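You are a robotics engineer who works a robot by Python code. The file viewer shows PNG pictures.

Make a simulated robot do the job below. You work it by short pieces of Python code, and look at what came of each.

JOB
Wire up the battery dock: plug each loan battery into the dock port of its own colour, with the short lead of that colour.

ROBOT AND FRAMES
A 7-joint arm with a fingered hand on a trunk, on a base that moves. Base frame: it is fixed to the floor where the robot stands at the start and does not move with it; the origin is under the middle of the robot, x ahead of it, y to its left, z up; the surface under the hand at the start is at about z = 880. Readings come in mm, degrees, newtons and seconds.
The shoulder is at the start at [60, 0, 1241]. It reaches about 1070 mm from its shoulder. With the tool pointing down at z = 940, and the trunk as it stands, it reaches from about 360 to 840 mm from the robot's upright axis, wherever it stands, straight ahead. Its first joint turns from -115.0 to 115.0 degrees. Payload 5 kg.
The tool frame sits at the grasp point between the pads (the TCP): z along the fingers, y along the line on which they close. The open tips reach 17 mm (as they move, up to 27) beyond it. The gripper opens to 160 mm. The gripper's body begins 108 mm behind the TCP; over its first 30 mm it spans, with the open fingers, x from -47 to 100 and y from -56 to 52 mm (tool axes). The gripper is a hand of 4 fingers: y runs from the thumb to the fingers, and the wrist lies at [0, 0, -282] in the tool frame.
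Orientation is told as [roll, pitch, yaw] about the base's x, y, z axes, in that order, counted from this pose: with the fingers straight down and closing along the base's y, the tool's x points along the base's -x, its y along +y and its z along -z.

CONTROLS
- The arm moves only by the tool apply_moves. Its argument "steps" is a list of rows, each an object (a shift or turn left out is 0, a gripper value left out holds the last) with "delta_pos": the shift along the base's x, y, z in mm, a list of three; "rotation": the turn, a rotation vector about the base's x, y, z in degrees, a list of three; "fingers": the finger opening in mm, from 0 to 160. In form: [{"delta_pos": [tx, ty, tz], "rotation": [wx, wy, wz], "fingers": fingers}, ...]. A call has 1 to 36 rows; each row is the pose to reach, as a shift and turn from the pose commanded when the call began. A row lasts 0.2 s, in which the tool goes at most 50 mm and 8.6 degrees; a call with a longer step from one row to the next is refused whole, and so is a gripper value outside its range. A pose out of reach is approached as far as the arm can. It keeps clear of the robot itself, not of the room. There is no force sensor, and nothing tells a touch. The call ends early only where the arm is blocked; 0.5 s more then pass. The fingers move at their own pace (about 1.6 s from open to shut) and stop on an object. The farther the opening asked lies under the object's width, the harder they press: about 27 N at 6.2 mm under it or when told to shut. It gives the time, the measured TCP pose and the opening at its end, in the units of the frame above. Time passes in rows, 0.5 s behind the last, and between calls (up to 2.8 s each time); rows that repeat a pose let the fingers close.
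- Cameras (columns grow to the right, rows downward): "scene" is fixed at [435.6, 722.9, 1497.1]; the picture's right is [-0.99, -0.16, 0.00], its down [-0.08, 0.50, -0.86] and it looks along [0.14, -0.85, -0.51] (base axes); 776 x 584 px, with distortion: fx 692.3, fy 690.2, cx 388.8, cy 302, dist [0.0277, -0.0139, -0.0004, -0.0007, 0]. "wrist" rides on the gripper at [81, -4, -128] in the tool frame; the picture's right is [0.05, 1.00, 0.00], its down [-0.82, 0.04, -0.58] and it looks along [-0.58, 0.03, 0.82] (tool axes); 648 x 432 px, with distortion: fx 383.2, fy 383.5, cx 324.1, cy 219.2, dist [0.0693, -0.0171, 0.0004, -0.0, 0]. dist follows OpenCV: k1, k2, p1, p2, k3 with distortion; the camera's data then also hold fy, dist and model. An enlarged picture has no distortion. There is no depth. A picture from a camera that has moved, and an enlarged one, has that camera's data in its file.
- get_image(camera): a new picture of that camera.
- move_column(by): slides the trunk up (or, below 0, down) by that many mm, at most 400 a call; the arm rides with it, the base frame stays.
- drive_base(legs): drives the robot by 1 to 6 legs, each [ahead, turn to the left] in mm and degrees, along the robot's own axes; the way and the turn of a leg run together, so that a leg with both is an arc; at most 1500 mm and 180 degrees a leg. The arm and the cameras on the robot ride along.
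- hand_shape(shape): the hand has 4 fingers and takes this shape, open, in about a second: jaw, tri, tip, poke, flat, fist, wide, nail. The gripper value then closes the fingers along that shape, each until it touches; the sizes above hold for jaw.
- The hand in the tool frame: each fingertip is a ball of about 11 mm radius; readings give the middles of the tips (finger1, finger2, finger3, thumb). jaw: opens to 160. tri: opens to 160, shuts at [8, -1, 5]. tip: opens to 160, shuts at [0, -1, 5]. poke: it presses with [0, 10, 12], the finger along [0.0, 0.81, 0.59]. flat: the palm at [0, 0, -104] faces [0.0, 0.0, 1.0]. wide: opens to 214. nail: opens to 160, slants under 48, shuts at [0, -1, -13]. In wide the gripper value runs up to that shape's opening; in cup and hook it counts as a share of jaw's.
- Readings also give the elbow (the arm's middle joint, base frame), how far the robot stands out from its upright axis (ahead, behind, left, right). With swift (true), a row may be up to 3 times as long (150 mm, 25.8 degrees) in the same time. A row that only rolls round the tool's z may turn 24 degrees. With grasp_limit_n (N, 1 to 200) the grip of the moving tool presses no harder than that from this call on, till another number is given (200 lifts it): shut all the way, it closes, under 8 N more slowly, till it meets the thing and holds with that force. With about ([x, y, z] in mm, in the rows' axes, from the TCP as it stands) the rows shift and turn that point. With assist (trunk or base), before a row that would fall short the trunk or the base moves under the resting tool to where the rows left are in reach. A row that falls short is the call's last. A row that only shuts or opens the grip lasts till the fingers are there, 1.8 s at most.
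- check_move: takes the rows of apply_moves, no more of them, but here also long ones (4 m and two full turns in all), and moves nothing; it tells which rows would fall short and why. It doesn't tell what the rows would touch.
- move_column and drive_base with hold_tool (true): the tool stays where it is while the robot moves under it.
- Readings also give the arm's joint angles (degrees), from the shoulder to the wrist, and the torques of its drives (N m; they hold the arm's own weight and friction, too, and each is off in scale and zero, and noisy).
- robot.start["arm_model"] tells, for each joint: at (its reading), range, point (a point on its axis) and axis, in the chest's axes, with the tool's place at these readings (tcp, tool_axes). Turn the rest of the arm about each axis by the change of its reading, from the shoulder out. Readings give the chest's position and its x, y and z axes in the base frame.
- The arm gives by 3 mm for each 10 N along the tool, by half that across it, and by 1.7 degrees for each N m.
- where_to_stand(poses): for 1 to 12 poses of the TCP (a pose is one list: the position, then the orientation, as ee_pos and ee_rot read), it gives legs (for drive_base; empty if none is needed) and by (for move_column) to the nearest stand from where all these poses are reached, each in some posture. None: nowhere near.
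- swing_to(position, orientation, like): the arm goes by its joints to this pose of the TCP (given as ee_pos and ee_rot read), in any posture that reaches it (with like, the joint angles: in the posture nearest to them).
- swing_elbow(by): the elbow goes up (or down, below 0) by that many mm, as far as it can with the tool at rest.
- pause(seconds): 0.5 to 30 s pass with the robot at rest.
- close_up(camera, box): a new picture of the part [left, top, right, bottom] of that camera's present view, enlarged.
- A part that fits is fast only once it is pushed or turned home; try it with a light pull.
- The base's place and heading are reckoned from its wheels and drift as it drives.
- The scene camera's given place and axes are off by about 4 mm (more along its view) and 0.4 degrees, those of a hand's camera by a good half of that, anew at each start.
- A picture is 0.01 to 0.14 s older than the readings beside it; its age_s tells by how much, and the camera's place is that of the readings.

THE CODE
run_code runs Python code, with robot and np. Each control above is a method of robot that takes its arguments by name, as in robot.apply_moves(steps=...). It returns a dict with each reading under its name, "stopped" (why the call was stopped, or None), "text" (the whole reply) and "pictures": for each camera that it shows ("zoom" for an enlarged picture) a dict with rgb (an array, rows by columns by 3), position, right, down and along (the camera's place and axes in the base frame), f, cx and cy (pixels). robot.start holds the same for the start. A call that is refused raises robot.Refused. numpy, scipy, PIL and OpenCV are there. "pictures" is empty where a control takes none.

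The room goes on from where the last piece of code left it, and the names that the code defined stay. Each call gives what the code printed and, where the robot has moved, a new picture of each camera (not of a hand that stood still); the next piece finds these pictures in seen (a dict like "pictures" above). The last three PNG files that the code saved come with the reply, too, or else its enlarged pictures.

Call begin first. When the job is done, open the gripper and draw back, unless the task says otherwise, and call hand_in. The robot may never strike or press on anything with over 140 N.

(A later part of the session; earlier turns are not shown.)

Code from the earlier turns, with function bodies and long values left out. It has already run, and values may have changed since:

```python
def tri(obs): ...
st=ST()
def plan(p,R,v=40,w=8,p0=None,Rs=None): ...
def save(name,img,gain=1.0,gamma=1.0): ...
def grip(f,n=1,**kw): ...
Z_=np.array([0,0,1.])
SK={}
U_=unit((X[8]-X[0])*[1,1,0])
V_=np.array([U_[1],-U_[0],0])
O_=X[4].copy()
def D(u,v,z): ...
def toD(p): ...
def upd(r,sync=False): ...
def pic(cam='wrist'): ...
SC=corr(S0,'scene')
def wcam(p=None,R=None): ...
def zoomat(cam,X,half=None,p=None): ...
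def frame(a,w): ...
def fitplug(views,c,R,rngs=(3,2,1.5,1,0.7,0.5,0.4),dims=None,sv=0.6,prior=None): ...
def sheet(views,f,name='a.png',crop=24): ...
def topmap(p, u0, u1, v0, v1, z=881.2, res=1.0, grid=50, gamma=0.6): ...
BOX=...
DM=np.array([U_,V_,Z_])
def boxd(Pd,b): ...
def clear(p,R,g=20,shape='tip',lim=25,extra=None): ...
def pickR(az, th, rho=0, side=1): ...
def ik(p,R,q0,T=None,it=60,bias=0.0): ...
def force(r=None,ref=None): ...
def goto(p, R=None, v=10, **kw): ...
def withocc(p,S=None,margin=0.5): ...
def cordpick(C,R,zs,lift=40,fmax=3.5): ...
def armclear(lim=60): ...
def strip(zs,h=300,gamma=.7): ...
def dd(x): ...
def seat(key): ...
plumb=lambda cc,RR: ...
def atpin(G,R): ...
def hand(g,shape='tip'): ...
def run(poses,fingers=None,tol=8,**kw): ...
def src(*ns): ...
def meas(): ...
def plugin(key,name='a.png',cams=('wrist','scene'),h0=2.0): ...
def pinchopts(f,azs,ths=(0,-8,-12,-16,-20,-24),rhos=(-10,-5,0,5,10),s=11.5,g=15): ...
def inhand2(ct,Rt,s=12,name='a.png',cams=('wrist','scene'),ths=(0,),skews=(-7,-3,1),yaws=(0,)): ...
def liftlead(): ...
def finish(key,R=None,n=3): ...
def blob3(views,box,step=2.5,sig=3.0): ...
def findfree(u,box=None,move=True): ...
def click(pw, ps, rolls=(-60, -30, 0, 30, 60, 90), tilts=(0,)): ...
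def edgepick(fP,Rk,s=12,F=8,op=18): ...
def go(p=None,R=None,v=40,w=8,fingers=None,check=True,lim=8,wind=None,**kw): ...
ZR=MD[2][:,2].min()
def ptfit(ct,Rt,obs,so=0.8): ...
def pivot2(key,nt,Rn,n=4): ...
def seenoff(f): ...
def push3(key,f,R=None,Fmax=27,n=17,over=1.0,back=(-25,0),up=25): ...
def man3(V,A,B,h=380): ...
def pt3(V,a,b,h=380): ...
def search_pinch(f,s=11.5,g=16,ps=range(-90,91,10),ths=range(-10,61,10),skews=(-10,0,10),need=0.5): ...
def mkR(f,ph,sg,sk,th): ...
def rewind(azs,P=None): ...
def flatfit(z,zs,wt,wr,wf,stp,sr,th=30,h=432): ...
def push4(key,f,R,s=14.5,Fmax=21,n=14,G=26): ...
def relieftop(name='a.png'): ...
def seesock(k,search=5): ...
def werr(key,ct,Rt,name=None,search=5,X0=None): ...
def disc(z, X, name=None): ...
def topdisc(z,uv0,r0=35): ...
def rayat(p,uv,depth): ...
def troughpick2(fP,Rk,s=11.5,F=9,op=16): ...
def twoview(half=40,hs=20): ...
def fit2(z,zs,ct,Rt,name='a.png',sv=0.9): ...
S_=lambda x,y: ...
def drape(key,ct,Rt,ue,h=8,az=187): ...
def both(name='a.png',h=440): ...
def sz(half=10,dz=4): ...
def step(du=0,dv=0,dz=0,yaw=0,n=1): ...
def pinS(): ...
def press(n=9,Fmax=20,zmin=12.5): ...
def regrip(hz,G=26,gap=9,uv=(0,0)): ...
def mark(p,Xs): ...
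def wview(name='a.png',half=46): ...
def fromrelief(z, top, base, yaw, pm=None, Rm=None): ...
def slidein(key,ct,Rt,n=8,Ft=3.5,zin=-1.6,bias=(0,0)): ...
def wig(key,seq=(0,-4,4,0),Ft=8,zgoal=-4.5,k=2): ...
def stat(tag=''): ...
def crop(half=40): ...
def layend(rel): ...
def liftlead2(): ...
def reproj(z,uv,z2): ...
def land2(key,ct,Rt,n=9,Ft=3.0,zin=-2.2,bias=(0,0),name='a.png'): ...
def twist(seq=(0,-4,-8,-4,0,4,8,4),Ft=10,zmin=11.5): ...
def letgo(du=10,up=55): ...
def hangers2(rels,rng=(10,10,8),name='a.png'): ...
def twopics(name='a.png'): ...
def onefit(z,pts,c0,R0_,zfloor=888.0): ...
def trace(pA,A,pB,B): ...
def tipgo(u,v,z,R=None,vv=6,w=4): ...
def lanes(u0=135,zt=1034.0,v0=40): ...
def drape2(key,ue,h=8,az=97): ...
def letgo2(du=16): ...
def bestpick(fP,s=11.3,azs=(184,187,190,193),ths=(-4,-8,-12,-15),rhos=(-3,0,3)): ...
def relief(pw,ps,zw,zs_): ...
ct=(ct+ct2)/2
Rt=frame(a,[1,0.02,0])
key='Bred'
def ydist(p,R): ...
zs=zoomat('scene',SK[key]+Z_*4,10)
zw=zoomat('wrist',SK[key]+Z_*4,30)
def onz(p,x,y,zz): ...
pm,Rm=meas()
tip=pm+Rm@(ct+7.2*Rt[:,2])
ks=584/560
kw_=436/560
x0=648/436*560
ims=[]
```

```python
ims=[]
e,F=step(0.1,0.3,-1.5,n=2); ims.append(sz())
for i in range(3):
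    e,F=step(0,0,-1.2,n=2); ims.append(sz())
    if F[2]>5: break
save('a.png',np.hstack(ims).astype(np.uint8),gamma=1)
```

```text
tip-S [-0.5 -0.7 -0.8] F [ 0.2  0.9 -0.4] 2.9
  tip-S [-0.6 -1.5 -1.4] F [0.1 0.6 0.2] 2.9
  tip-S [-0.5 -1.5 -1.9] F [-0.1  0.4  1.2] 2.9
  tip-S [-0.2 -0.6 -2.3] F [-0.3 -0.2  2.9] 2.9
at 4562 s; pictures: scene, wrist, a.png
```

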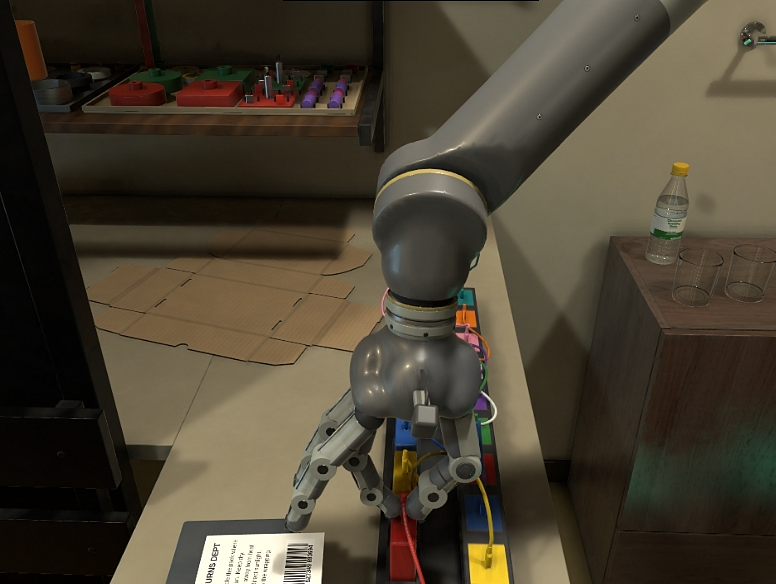

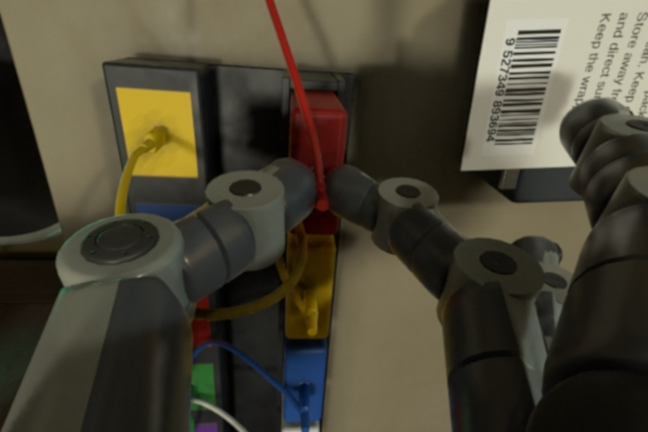

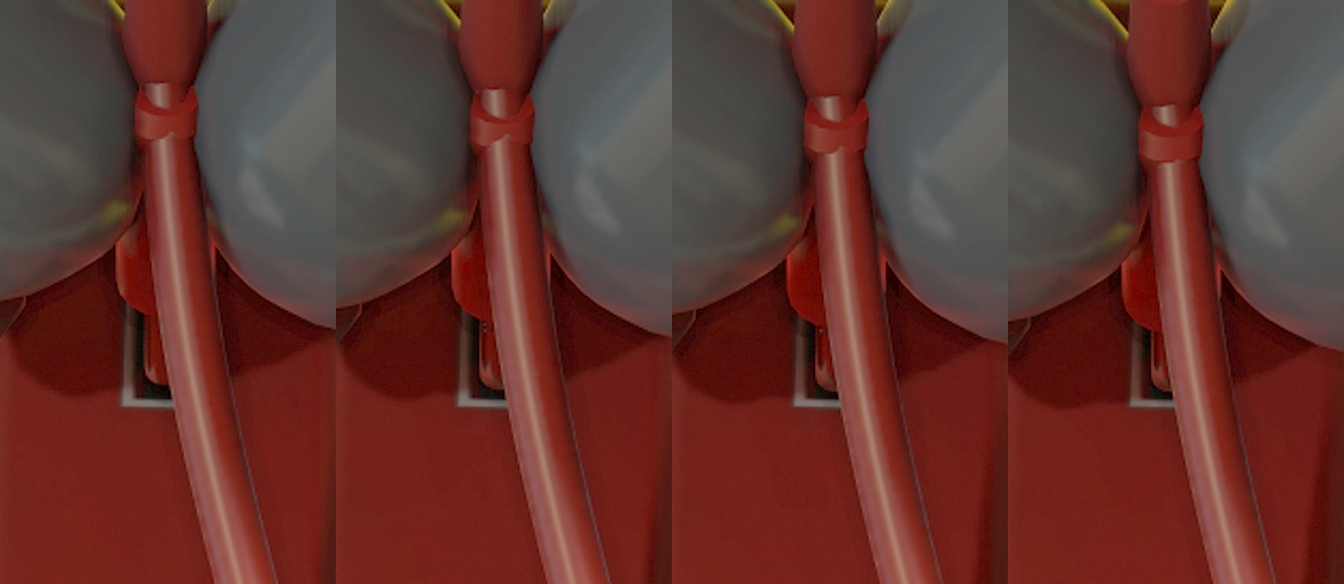

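```python
r=grip(0,1,grasp_limit_n=20); print(r['finger_gap'])
ims=press(Fmax=14,zmin=13.5)
save('a.png',np.hstack(ims[-8:]).astype(np.uint8),gamma=1)
```

```text
2.3
  pinch-S [ 2.  -0.7 16.4] F [0.2 0.5 3.1] 2.3
  pinch-S [ 1.  -0.5 16.2] F [0.2 0.2 5. ] 2.3
  pinch-S [ 1.3 -1.  15.9] F [ 0.3 -0.5  6.7] 2.4
  pinch-S [ 0.9 -0.8 15.5] F [0.8 0.1 6.8] 2.4
  pinch-S [ 1.2 -0.4 13.9] F [0.8 0.2 7.6] 2.4
  pinch-S [ 1.7 -0.9 12.9] F [0.6 0.6 9.9] 2.3
at 4566 s; pictures: scene, wrist, a.png
```

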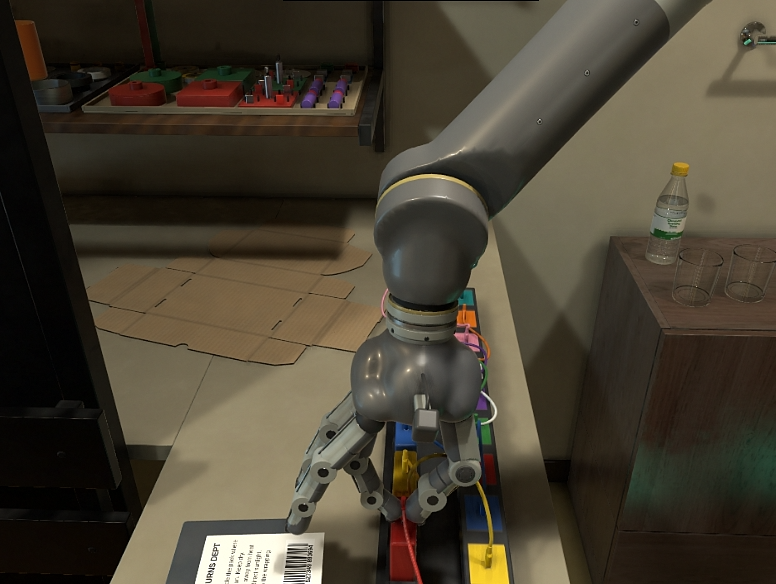

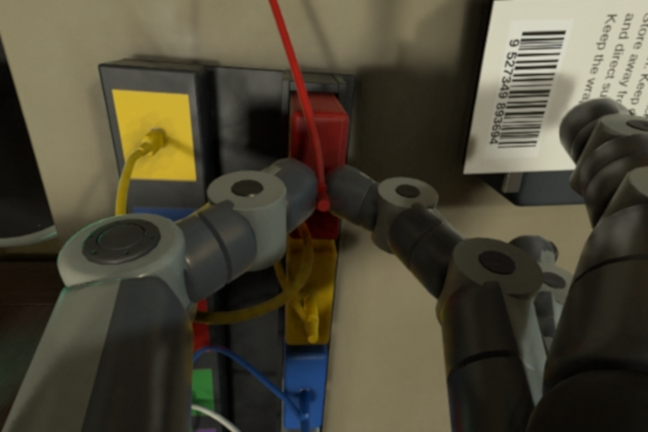

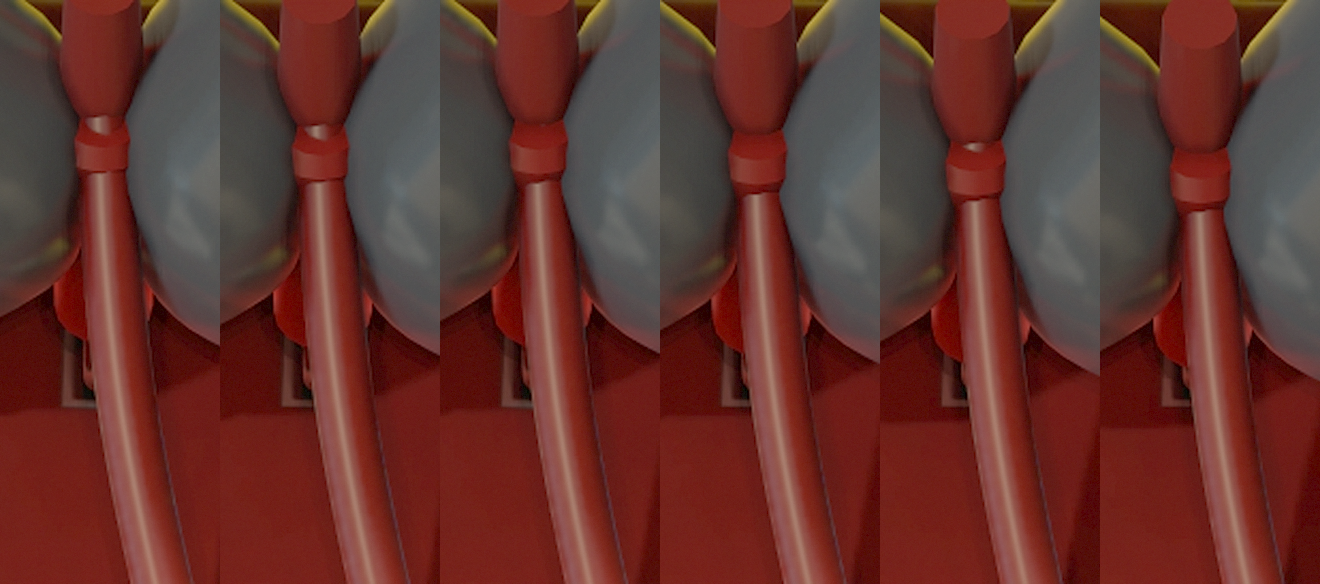

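```python
im0=regrip(21.3,uv=(0.3,-0.2),G=27,gap=7)
ims=press(n=16,Fmax=24,zmin=14)
save('a.png',np.hstack([im0]+ims[::2][-6:]+[ims[-1]]).astype(np.uint8),gamma=1)
```

```text
regrip at [ 0.2  0.7 20.1]
  pinch-S [ 1.   1.7 19.2] F [0.1 0.9 1.6] 0.0
  pinch-S [ 1.1  1.7 19. ] F [-0.7 -0.8  5.8] 0.0
  pinch-S [ 0.8  2.1 18.8] F [ 0.6 -1.3  6.4] 0.0
  pinch-S [ 0.8  0.4 18.8] F [0.7 0.1 7.6] 0.0
  pinch-S [ 1.  -0.1 18.4] F [ 1.1 -0.6 10.2] 0.0
  pinch-S [ 1.5 -0.3 18.2] F [ 0.5 -0.9 11.6] 0.0
  pinch-S [ 1.3  0.8 16.6] F [ 0.1 -0.1 12.2] 0.0
  pinch-S [ 0.2  0.3 14.7] F [ 0.5 -0.3 11.3] 0.0
  pinch-S [ 0.3  0.5 14.6] F [-0.6 -2.4 14.1] 0.0
  pinch-S [ 0.3  0.6 14.5] F [-1.  -3.4 16.4] 0.0
  pinch-S [ 0.3  0.5 14.4] F [-1.1 -4.  18.5] 0.0
  pinch-S [ 0.3  0.4 14.3] F [-1.1 -4.2 20.4] 0.0
  pinch-S [ 0.4 -0.1 14.1] F [-0.3 -1.7 19.9] 0.0
  pinch-S [ 0.6 -0.6 14.5] F [-1.8 -2.4 22.5] 0.0
  pinch-S [ 0.6 -0.3 14.4] F [-1.1 -4.3 27.6] 0.0
at 4578 s; pictures: scene, wrist, a.png
```

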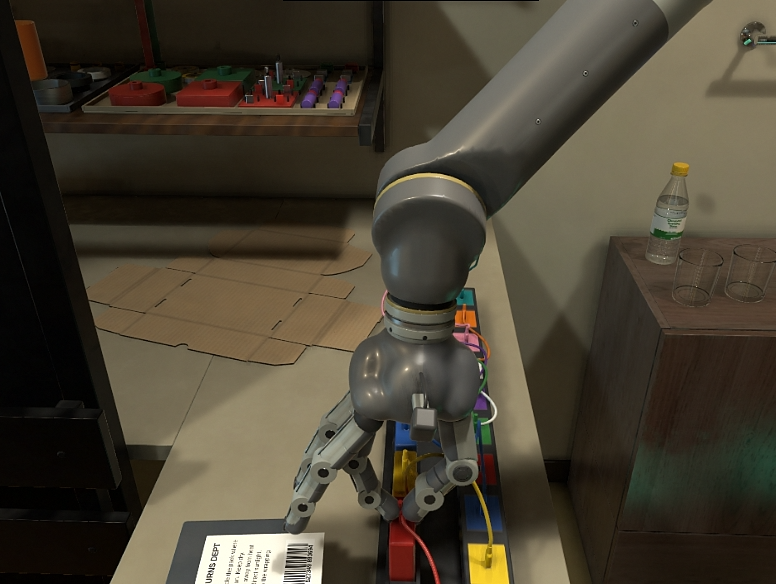

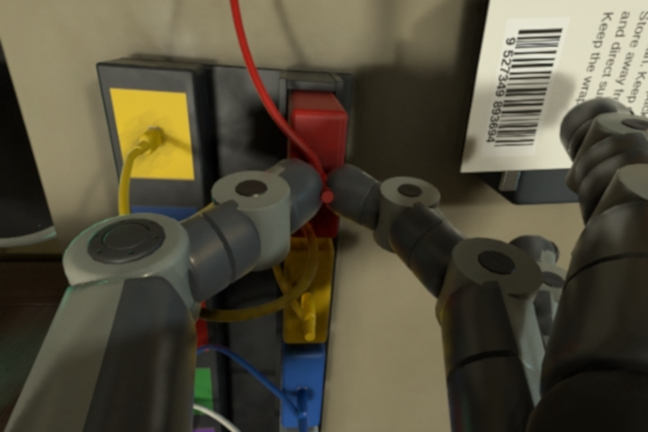

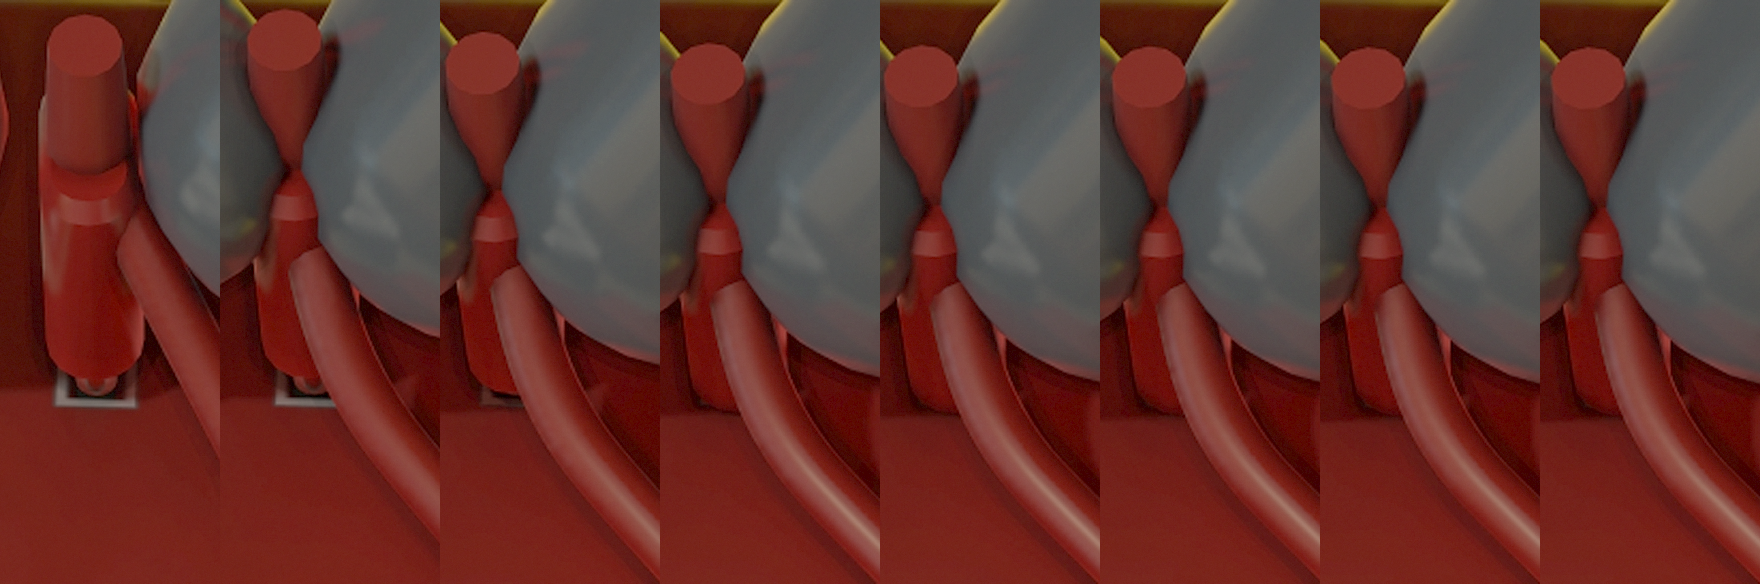

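```python
letgo(du=6,up=70); go(D(310,84,1110),pickR(110,0,0),v=10); upd(robot.pause(seconds=1))
f=plugin(key); seat(key); zs=zoomat('scene',D(250,50,990),130); save('c.png',zs['rgb'],gamma=.6)
```

```text
wfix: no socket
Bred showing -0.1 lean u,v [2.5 2.4] rear [ 0.84  1.05 16.39] score 0.62
at 4586 s; pictures: scene, wrist, a.png, c.png
```

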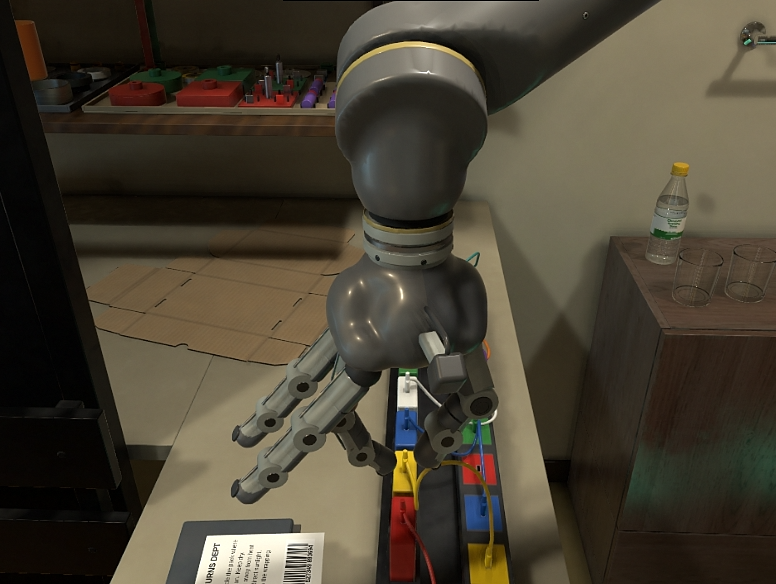

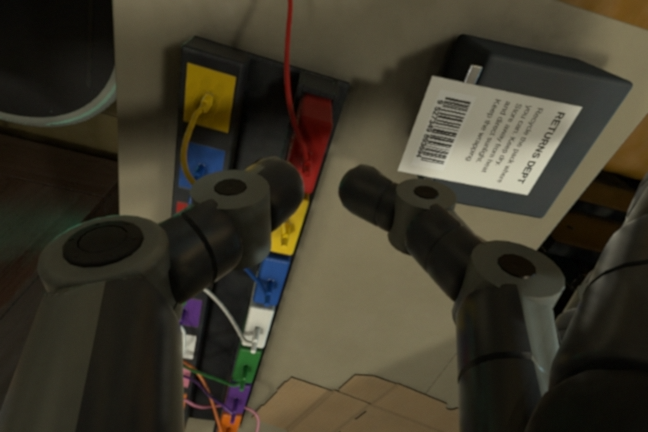

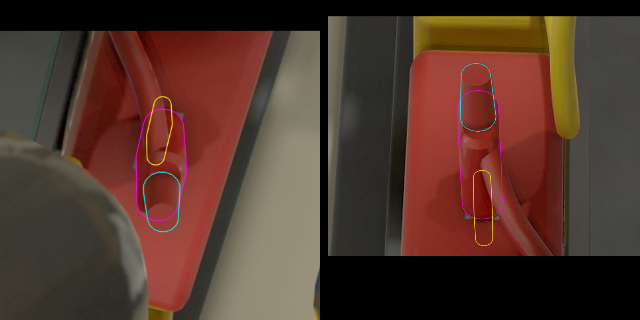

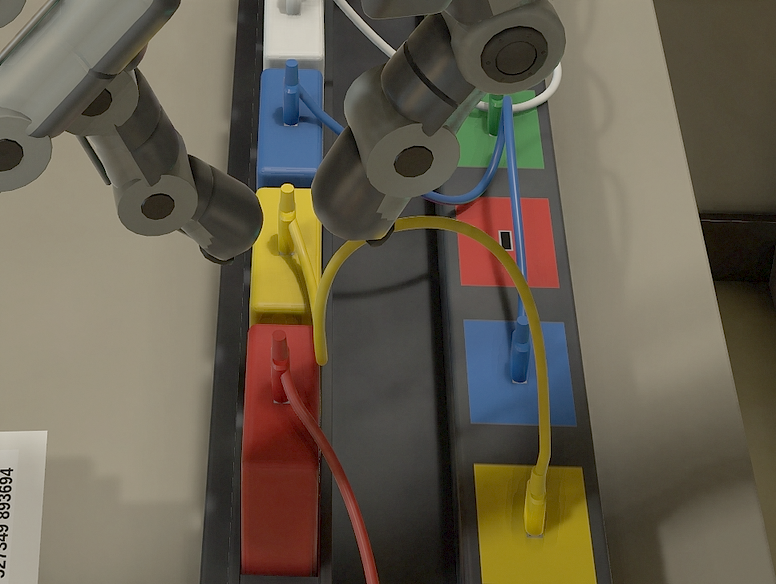

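```python
go(D(340,0,1130),pickR(140,0,0),v=15); go(D(345,-140,1060),pickR(190,-5,0),v=15); upd(robot.pause(seconds=1)); armclear(); print(st.last['joint angles'])
p1=pic('wrist'); m=topmap(p1,250,440,-140,110,res=0.4,grid=20); save('a.png',m,gamma=1)
```

```text
clear [] elbow [ 144.94 -356.65 1626.1 ]
[-17.1, 26.4, 25.3, 119.3, -34.6, 40.3, -49.4]
at 4592 s; pictures: scene, wrist, a.png
```

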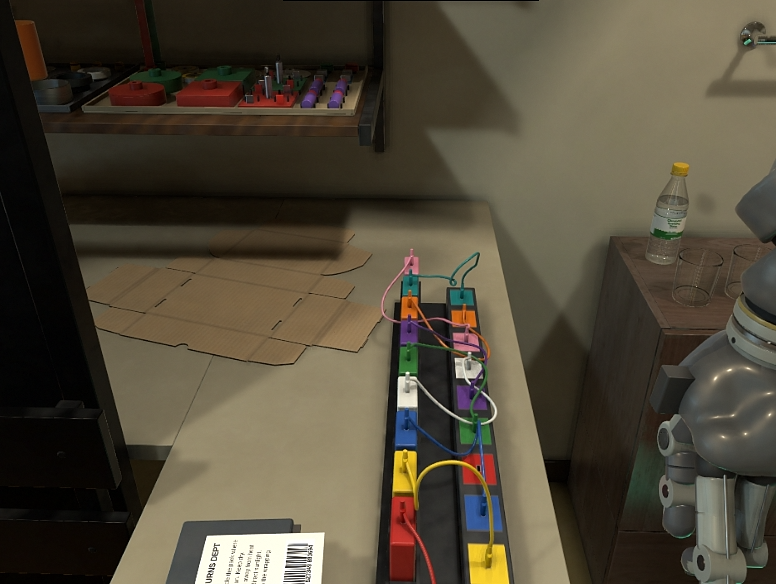

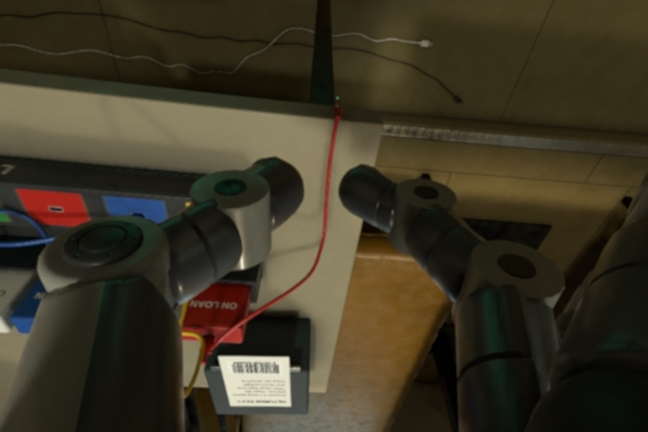

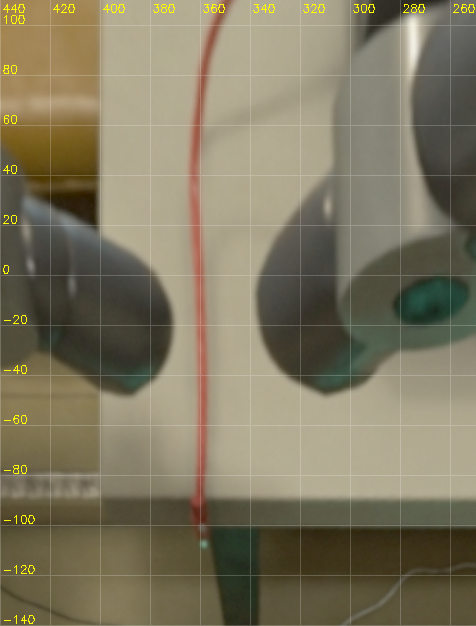

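```python
G0=D(360,-96,872)
go(D(360,-135,985),pickR(187,-8,0),v=12); upd(robot.pause(seconds=1)); zA=zoomat('wrist',G0,54); wA=wcam()
go(D(370,-110,985),pickR(110,-4,0),v=12); upd(robot.pause(seconds=1)); zB=zoomat('wrist',G0,54); wB=wcam(); armclear()
save('a.png',strip([zA,zB],436),gamma=.55)
```

```text
clear [] elbow [ 232.81 -313.61 1570.4 ]
at 4598 s; pictures: scene, wrist, a.png
```

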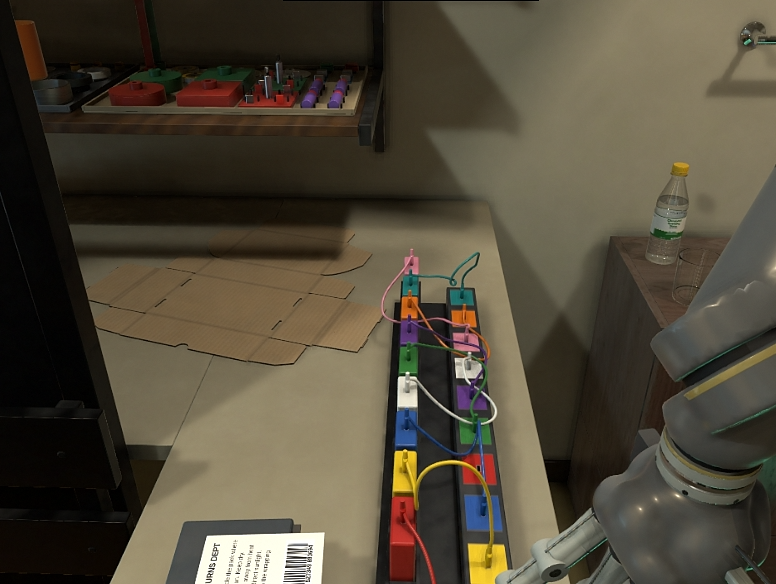

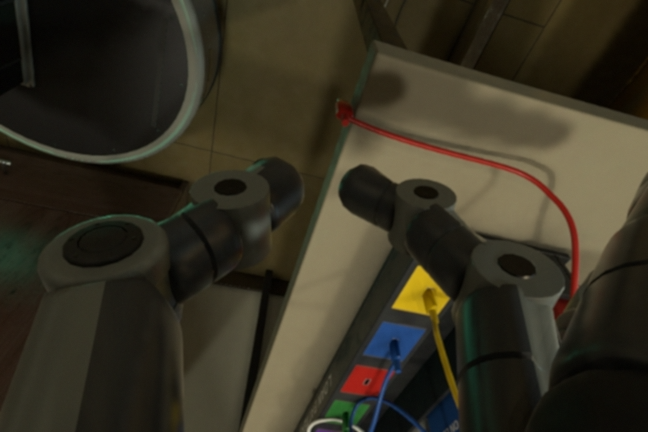

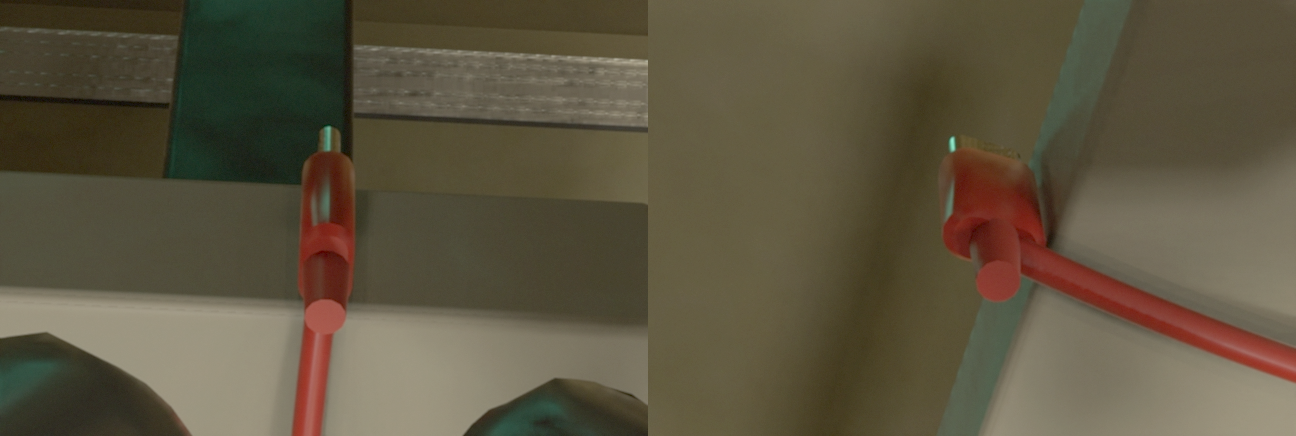

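```python
X,e=tri([(zA,324,317),(zB,998-648,282)]); print('relief top',toD(X),e)
X2,e=tri([(zA,330,128),(zB,953-648,138)]); print('tip corner',toD(X2),e)
pB=pic('wrist'); m=topmap(pB,320,410,-110,30,z=883,res=0.25,grid=20); m2=topmap(p1,320,410,-110,30,z=883,res=0.25,grid=20); save('a.png',np.hstack([m,m2]),gamma=1)
for v in (-65,-55,-45):
  for rho in (0,4,-4):
    R=pickR(187,0,rho); p=D(360,v,881.2)-R@[0,-1.3,-1.5]; print(v,rho,clear(p,R,14,'nail',30))
```

```text
relief top [360.41 -93.84 888.56] [0.11, 0.11]
tip corner [360.62 -97.66 854.36] [0.27, 0.27]
-65 0 [(0.5, 'finger', 'table'), (0.5, 'thumb', 'table'), (25.5, 'thumb', 'dock')]
-65 4 [(-0.8, 'thumb', 'table'), (1.8, 'finger', 'table'), (25.4, 'thumb', 'dock')]
-65 -4 [(-0.8, 'finger', 'table'), (1.7, 'thumb', 'table'), (26.0, 'thumb', 'dock')]
-55 0 [(0.5, 'finger', 'table'), (0.5, 'thumb', 'table'), (15.5, 'thumb', 'dock')]
-55 4 [(-0.8, 'thumb', 'table'), (1.8, 'finger', 'table'), (15.4, 'thumb', 'dock')]
-55 -4 [(-0.8, 'finger', 'table'), (1.7, 'thumb', 'table'), (16.1, 'thumb', 'dock')]
-45 0 [(0.5, 'finger', 'table'), (0.5, 'thumb', 'table'), (5.6, 'thumb', 'dock')]
-45 4 [(-0.8, 'thumb', 'table'), (1.8, 'finger', 'table'), (5.5, 'thumb', 'dock'), (29.4, 'thumb', 'apron')]
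-45 -4 [(-0.8, 'finger', 'table'), (1.7, 'thumb', 'table'), (6.5, 'thumb', 'dock'), (29.4, 'finger', 'apron')]
at 4598 s; pictures: a.png
```

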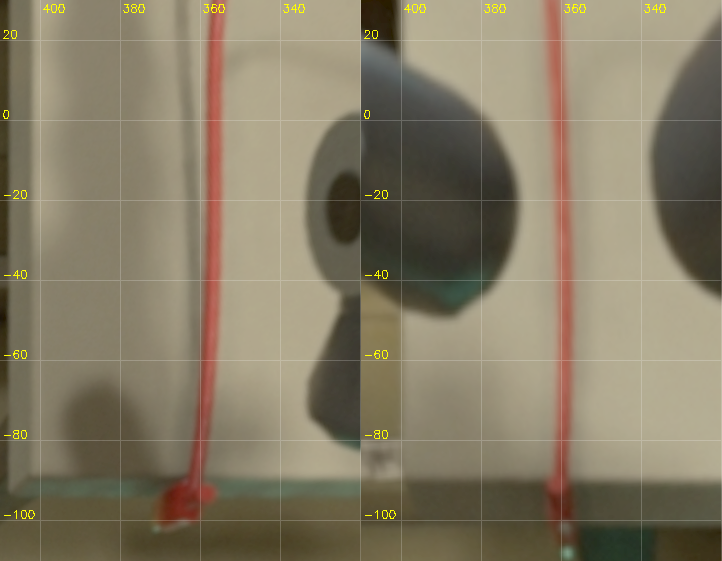

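```python
R=pickR(187,0,0); go(D(362,-90,985),R,v=12); upd(robot.hand_shape(shape='nail')); grip(14,2)
p=D(359.5,-60,881.2)-R@[0,-1.3,-1.5]; goto(p+Z_*35,R,v=10); upd(robot.pause(seconds=0.5))
z=zoomat('wrist',D(359.5,-65,883),90); m=topmap(z,335,385,-100,-40,z=883.5,res=0.15,grid=10); save('a.png',m,gamma=1); armclear(30)
```

```text
clear [(26.7, 'thumb', 'dock')] elbow [ 181.08 -232.87 1500.4 ]
at 4607 s; pictures: scene, wrist, a.png
```

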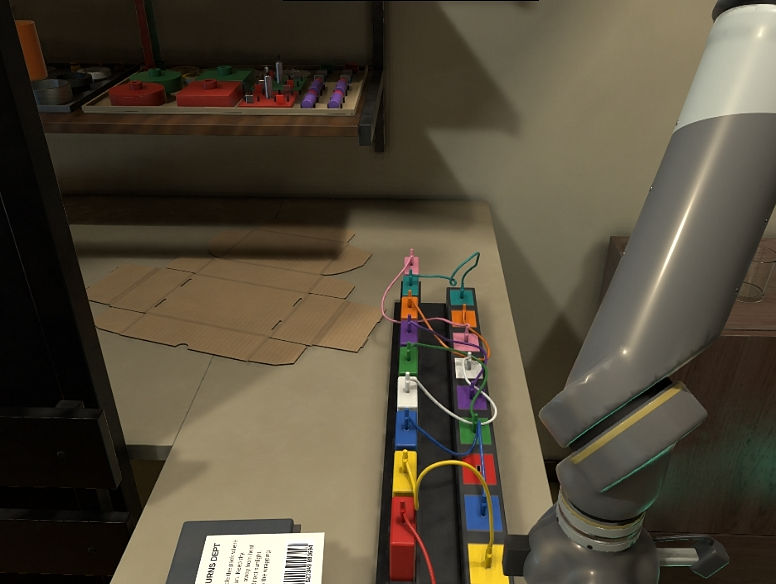

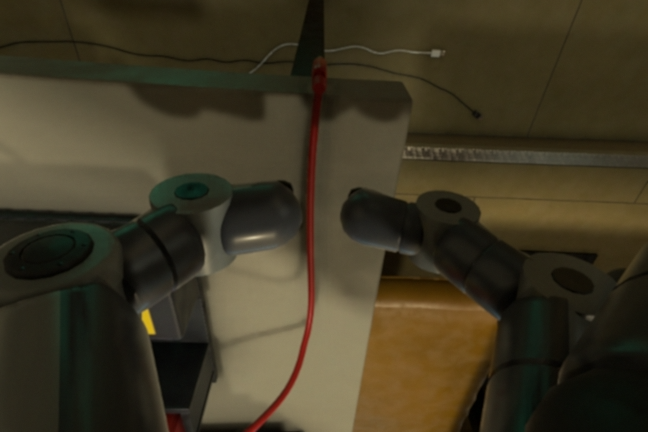

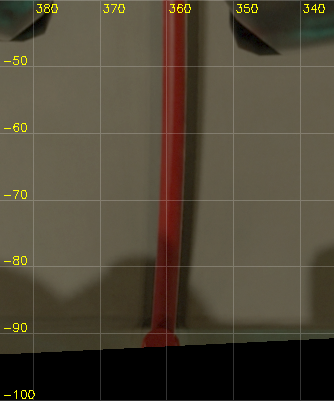

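```python
print(cordpick(D(359.2,-60,881.2),R,881.2,lift=4,fmax=4)); st.ref=st.last; print(toD(meas()[0]))
for d in ((-6,-6,2),(-14,-4,2),(-14,-3,0),(-10,-2,0)):
    run(plan(st.p+d[0]*U_+d[1]*V_+d[2]*Z_,st.R,v=4)); print(toD(meas()[0]),dd(force(ref=st.ref)).round(1))
upd(robot.pause(seconds=1)); armclear(30); zs=zoomat('scene',D(275,50,960),100); save('c.png',zs['rgb'],gamma=.6)
```

```text
touch True [-2.8  -1.4  -0.94]
0.0 [[30.1, 123.6, -15.1], [0.1, 9.0, -12.2], [-29.8, 124.8, -15.0], [-0.3, -13.4, -14.0]]
cord above tips 1.0
1.0
[360.56 -62.9  879.64]
[353.7  -68.08 883.78] [-0.2 -0.2  1.4]
[340.87 -70.88 885.79] [0.5 0.3 0.6]
[325.93 -74.72 884.87] [0.5 0.7 0.4]
[317.09 -76.1  884.57] [1.1 0.5 2.2]
clear [(-4.0, 'outer', 'table'), (5.3, 'finger', 'table'), (5.3, 'thumb', 'table'), (20.1, 'outer', 'apron')] elbow [ 163.85 -226.34 1499.  ]
at 4619 s; pictures: scene, wrist, h.png, c.png
```

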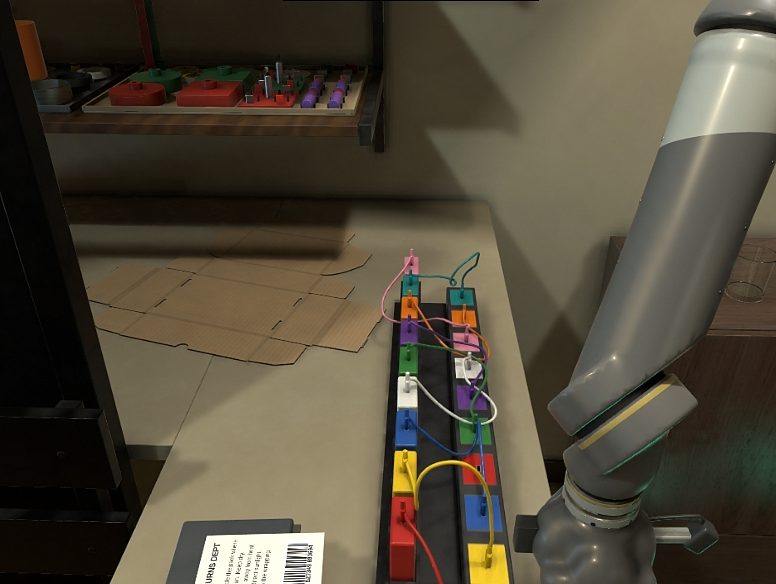

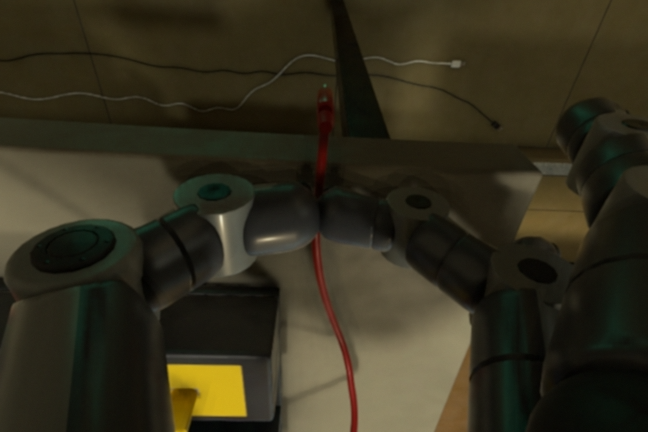

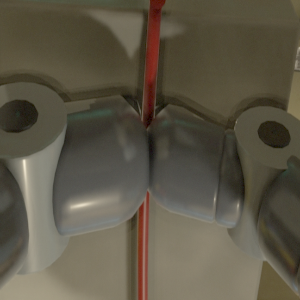

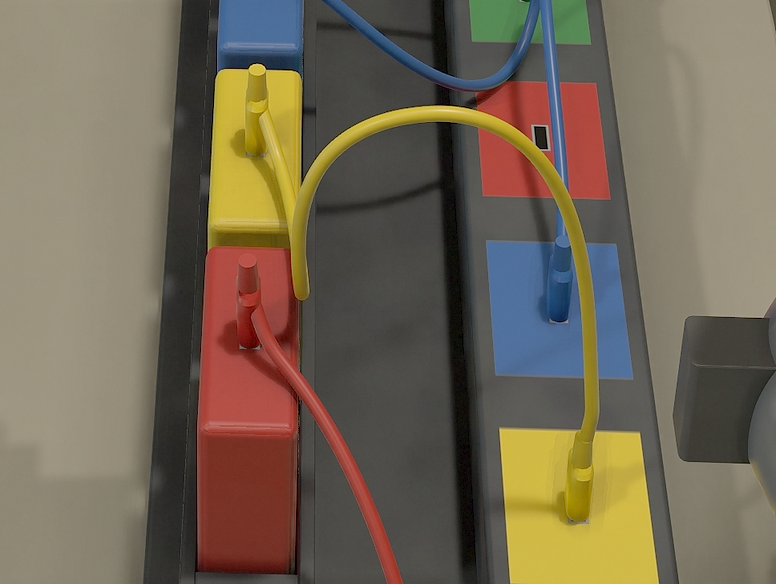

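```python
run(plan(st.p-Z_*1.5-V_*1,st.R,v=3)); grip(9,2); grip(14,1); upd(robot.pause(seconds=1)); a=pic('wrist')
run(plan(st.p+Z_*25,st.R,v=6)); go(D(318,-140,985),pickR(187,-8,0),v=12,lim=3); upd(robot.hand_shape(shape='tip')); grip(15,2)
G0=D(318,-108,872); zA=zoomat('wrist',G0,54); pA=pic('wrist')
go(D(330,-115,985),pickR(120,-4,0),v=12); upd(robot.pause(seconds=1)); zB=zoomat('wrist',G0,54); armclear()
save('a.png',strip([zA,zB],436),gamma=.55); save('b.png',strip([a,pA],432),gamma=.6)
```

```text
clear [] elbow [ 207.73 -320.15 1582.7 ]
at 4634 s; pictures: scene, wrist, a.png, b.png
```

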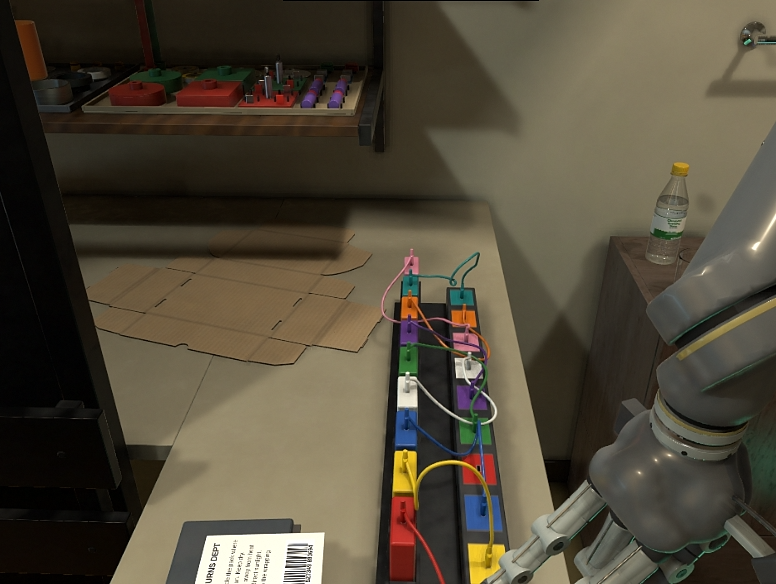

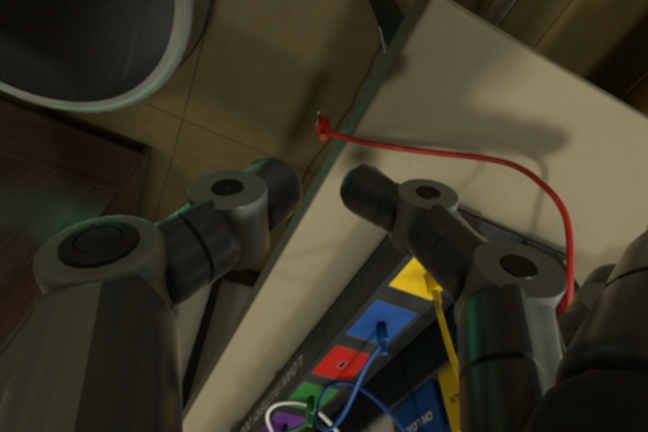

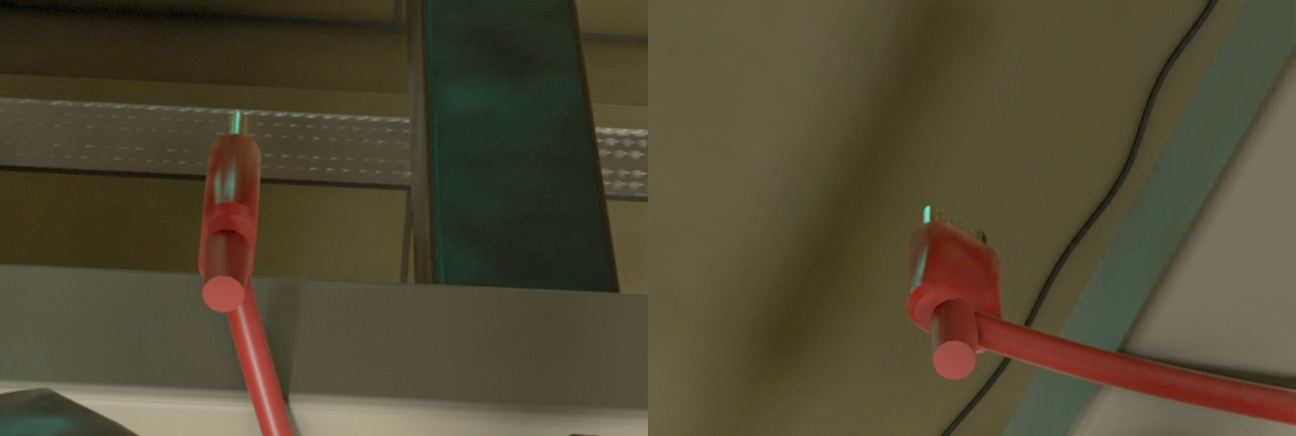

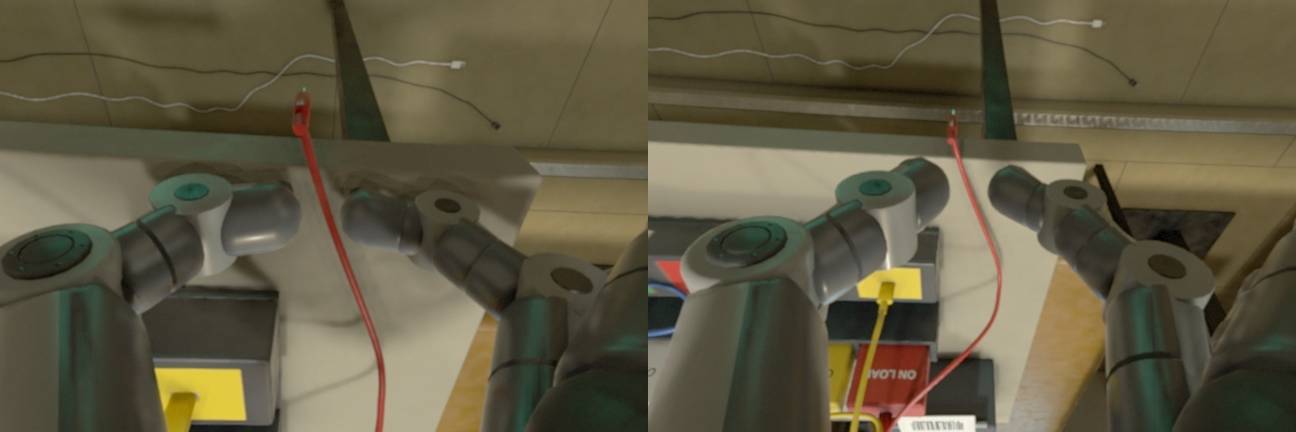

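```python
X,e=tri([(zA,223,293),(zB,955-648,359)]); print('relief top',toD(X),e)
X2,e=tri([(zA,240,112),(zB,930-648,207)]); print('tip corner',toD(X2),e)
V=[withocc(zA),withocc(zB)]; V[0]['sv']=0.5; V[1]['sv']=0.8
fP=fitplug(V,X+Z_*ZR,frame(-Z_,V_),rngs=(2,1.5,1,.7,.5),prior=plumb); st.V=V; st.keep=V; print(toD(fP['c']),dd(fP['R'][:,2]),dd(fP['R'][:,0]),fP['score']); sheet(V,fP,'a.png')
pinchopts(fP,(181,187,193),ths=(0,-4,-8,-12),rhos=(-4,0,4,8))
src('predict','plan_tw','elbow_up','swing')
q=st.last['joint angles']; print(q)
for P,R_ in [((312,-150,980),pickR(187,-8,4)),((312,-107,875),pickR(187,-8,4)),((300,-100,1050),pickR(187,0,0)),((240,-60,1100),pickR(230,0,0)),((160,-50,1050),pickR(277,0,0)),((132,-50,950),pickR(277,-6,0)),((132,0,940),pickR(277,-6,0))]:
    q,e=ik(D(*P),R_,q); print(P,np.round(q),round(e,4))
```

```text
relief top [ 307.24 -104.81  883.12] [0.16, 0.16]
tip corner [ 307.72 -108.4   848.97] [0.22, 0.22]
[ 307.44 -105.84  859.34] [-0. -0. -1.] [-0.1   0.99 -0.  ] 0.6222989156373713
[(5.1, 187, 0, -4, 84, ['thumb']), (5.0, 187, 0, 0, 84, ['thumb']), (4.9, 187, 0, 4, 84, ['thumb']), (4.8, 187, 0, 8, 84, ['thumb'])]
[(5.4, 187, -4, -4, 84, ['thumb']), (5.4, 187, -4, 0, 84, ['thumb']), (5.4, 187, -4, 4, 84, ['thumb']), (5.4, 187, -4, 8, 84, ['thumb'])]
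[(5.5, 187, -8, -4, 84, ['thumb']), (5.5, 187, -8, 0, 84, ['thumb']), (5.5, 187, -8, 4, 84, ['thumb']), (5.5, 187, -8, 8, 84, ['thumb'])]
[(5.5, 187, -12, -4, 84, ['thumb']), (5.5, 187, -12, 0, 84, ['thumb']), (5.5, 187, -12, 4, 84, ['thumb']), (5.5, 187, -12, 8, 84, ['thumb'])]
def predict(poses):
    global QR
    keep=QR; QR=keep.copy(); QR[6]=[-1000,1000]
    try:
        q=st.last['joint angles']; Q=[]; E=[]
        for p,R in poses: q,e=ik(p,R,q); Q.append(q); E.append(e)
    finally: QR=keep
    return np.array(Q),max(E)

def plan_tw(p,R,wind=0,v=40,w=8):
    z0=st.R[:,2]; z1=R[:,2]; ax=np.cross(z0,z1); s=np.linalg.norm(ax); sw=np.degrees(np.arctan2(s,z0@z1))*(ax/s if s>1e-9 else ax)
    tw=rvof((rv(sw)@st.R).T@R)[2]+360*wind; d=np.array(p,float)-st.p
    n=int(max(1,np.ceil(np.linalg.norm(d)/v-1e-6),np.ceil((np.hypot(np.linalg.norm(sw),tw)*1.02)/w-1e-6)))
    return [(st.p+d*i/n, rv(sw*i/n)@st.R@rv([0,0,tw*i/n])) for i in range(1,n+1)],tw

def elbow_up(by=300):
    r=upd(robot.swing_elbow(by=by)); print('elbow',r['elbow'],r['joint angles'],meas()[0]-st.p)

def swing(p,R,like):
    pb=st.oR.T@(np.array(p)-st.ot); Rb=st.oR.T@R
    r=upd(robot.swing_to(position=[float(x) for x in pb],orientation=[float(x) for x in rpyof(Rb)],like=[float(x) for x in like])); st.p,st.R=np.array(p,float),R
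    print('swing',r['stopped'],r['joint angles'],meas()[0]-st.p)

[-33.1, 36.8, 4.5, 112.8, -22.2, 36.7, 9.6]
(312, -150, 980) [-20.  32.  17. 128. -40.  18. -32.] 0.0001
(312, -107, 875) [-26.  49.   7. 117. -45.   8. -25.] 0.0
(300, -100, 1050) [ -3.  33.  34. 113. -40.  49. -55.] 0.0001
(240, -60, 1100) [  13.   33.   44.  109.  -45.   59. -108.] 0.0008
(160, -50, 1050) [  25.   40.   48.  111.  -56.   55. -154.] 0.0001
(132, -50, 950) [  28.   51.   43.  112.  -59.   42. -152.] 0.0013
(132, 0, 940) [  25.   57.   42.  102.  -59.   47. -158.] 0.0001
at 4634 s; pictures: a.png
```

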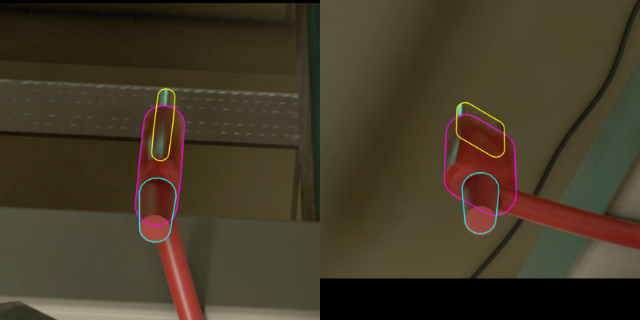

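```python
print(hand(3,'tip')['outer'].round(0)[:8]); G=fP['c']-11.5*fP['R'][:,2]
for az in (183,187,191):
  for th in (-3,-7):
    for rho in (0,3,6,9):
        Rk=pickR(az,th,rho); p=atpin(G,Rk); tips=np.array([[30,106,-2],[-30,106,-2.],[30,100,0],[-30,100,0.]]); d=(boxd((p+tips@Rk.T-O_)@DM.T,BOX['table'])-11).min()
        print(az,th,rho,round(d,1),clear(p,Rk,3,'tip',12),clear(p,Rk,15,'tip',8))
```

```text
[[ 30. 124. -14.  10.]
 [ 30. 121. -18.  10.]
 [ 30. 118. -22.  11.]
 [ 30. 114. -26.  11.]
 [ 30. 111. -31.  12.]
 [ 30. 108. -35.  12.]
 [ 30. 108. -35.  12.]
 [ 30. 103. -40.  12.]]
183 -3 0 -10.9 [(4.9, 'finger', 'table'), (6.3, 'thumb', 'table')] [(4.5, 'finger', 'table'), (6.7, 'thumb', 'table')]
183 -3 3 -9.5 [(5.0, 'finger', 'table'), (6.3, 'thumb', 'table')] [(4.6, 'finger', 'table'), (6.7, 'thumb', 'table')]
183 -3 6 -4.3 [(5.2, 'finger', 'table'), (6.3, 'thumb', 'table')] [(4.9, 'finger', 'table'), (6.7, 'thumb', 'table')]
183 -3 9 0.9 [(5.5, 'finger', 'table'), (6.3, 'thumb', 'table')] [(5.1, 'finger', 'table'), (6.7, 'thumb', 'table')]
183 -7 0 -10.9 [(5.7, 'finger', 'table'), (6.3, 'thumb', 'table')] [(5.2, 'finger', 'table'), (6.7, 'thumb', 'table')]
183 -7 3 -7.5 [(5.7, 'finger', 'table'), (6.3, 'thumb', 'table')] [(5.3, 'finger', 'table'), (6.7, 'thumb', 'table')]
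183 -7 6 -2.2 [(5.9, 'finger', 'table'), (6.3, 'thumb', 'table')] [(5.5, 'finger', 'table'), (6.7, 'thumb', 'table')]
183 -7 9 3.0 [(6.0, 'finger', 'table'), (6.3, 'thumb', 'table')] [(5.5, 'finger', 'table'), (6.7, 'thumb', 'table')]
187 -3 0 -8.6 [(5.4, 'thumb', 'table'), (6.6, 'finger', 'table')] [(5.4, 'thumb', 'table'), (6.6, 'finger', 'table')]
187 -3 3 -8.6 [(5.4, 'thumb', 'table'), (6.7, 'finger', 'table')] [(5.4, 'thumb', 'table'), (6.7, 'finger', 'table')]
187 -3 6 -4.2 [(5.4, 'thumb', 'table'), (6.8, 'finger', 'table')] [(5.4, 'thumb', 'table'), (6.8, 'finger', 'table')]
187 -3 9 0.9 [(5.4, 'thumb', 'table'), (6.8, 'finger', 'table')] [(5.4, 'thumb', 'table'), (6.8, 'finger', 'table')]
187 -7 0 -8.6 [(5.4, 'thumb', 'table'), (7.1, 'finger', 'table')] [(5.5, 'thumb', 'table'), (7.1, 'finger', 'table')]
187 -7 3 -7.0 [(5.4, 'thumb', 'table'), (7.1, 'finger', 'table')] [(5.5, 'thumb', 'table'), (7.1, 'finger', 'table')]
187 -7 6 -2.2 [(5.4, 'thumb', 'table'), (7.1, 'finger', 'table')] [(5.5, 'thumb', 'table'), (7.1, 'finger', 'table')]
187 -7 9 3.0 [(5.4, 'thumb', 'table'), (7.1, 'finger', 'table')] [(5.5, 'thumb', 'table'), (7.1, 'finger', 'table')]
191 -3 0 -6.7 [(4.3, 'thumb', 'table'), (8.1, 'finger', 'table')] [(3.9, 'thumb', 'table')]
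191 -3 3 -6.9 [(4.2, 'thumb', 'table'), (8.1, 'finger', 'table')] [(3.8, 'thumb', 'table')]
191 -3 6 -3.6 [(4.1, 'thumb', 'table'), (8.1, 'finger', 'table')] [(3.7, 'thumb', 'table')]
191 -3 9 1.1 [(4.1, 'thumb', 'table'), (8.1, 'finger', 'table')] [(3.7, 'thumb', 'table')]
191 -7 0 -6.8 [(4.6, 'thumb', 'table'), (8.0, 'finger', 'table')] [(4.2, 'thumb', 'table')]
191 -7 3 -5.9 [(4.6, 'thumb', 'table'), (8.0, 'finger', 'table')] [(4.2, 'thumb', 'table')]
191 -7 6 -1.8 [(4.6, 'thumb', 'table'), (8.0, 'finger', 'table')] [(4.2, 'thumb', 'table')]
191 -7 9 3.1 [(4.6, 'thumb', 'table'), (8.0, 'finger', 'table')] [(4.2, 'thumb', 'table')]
at 4634 s; pictures: none, as the robot has not moved
```

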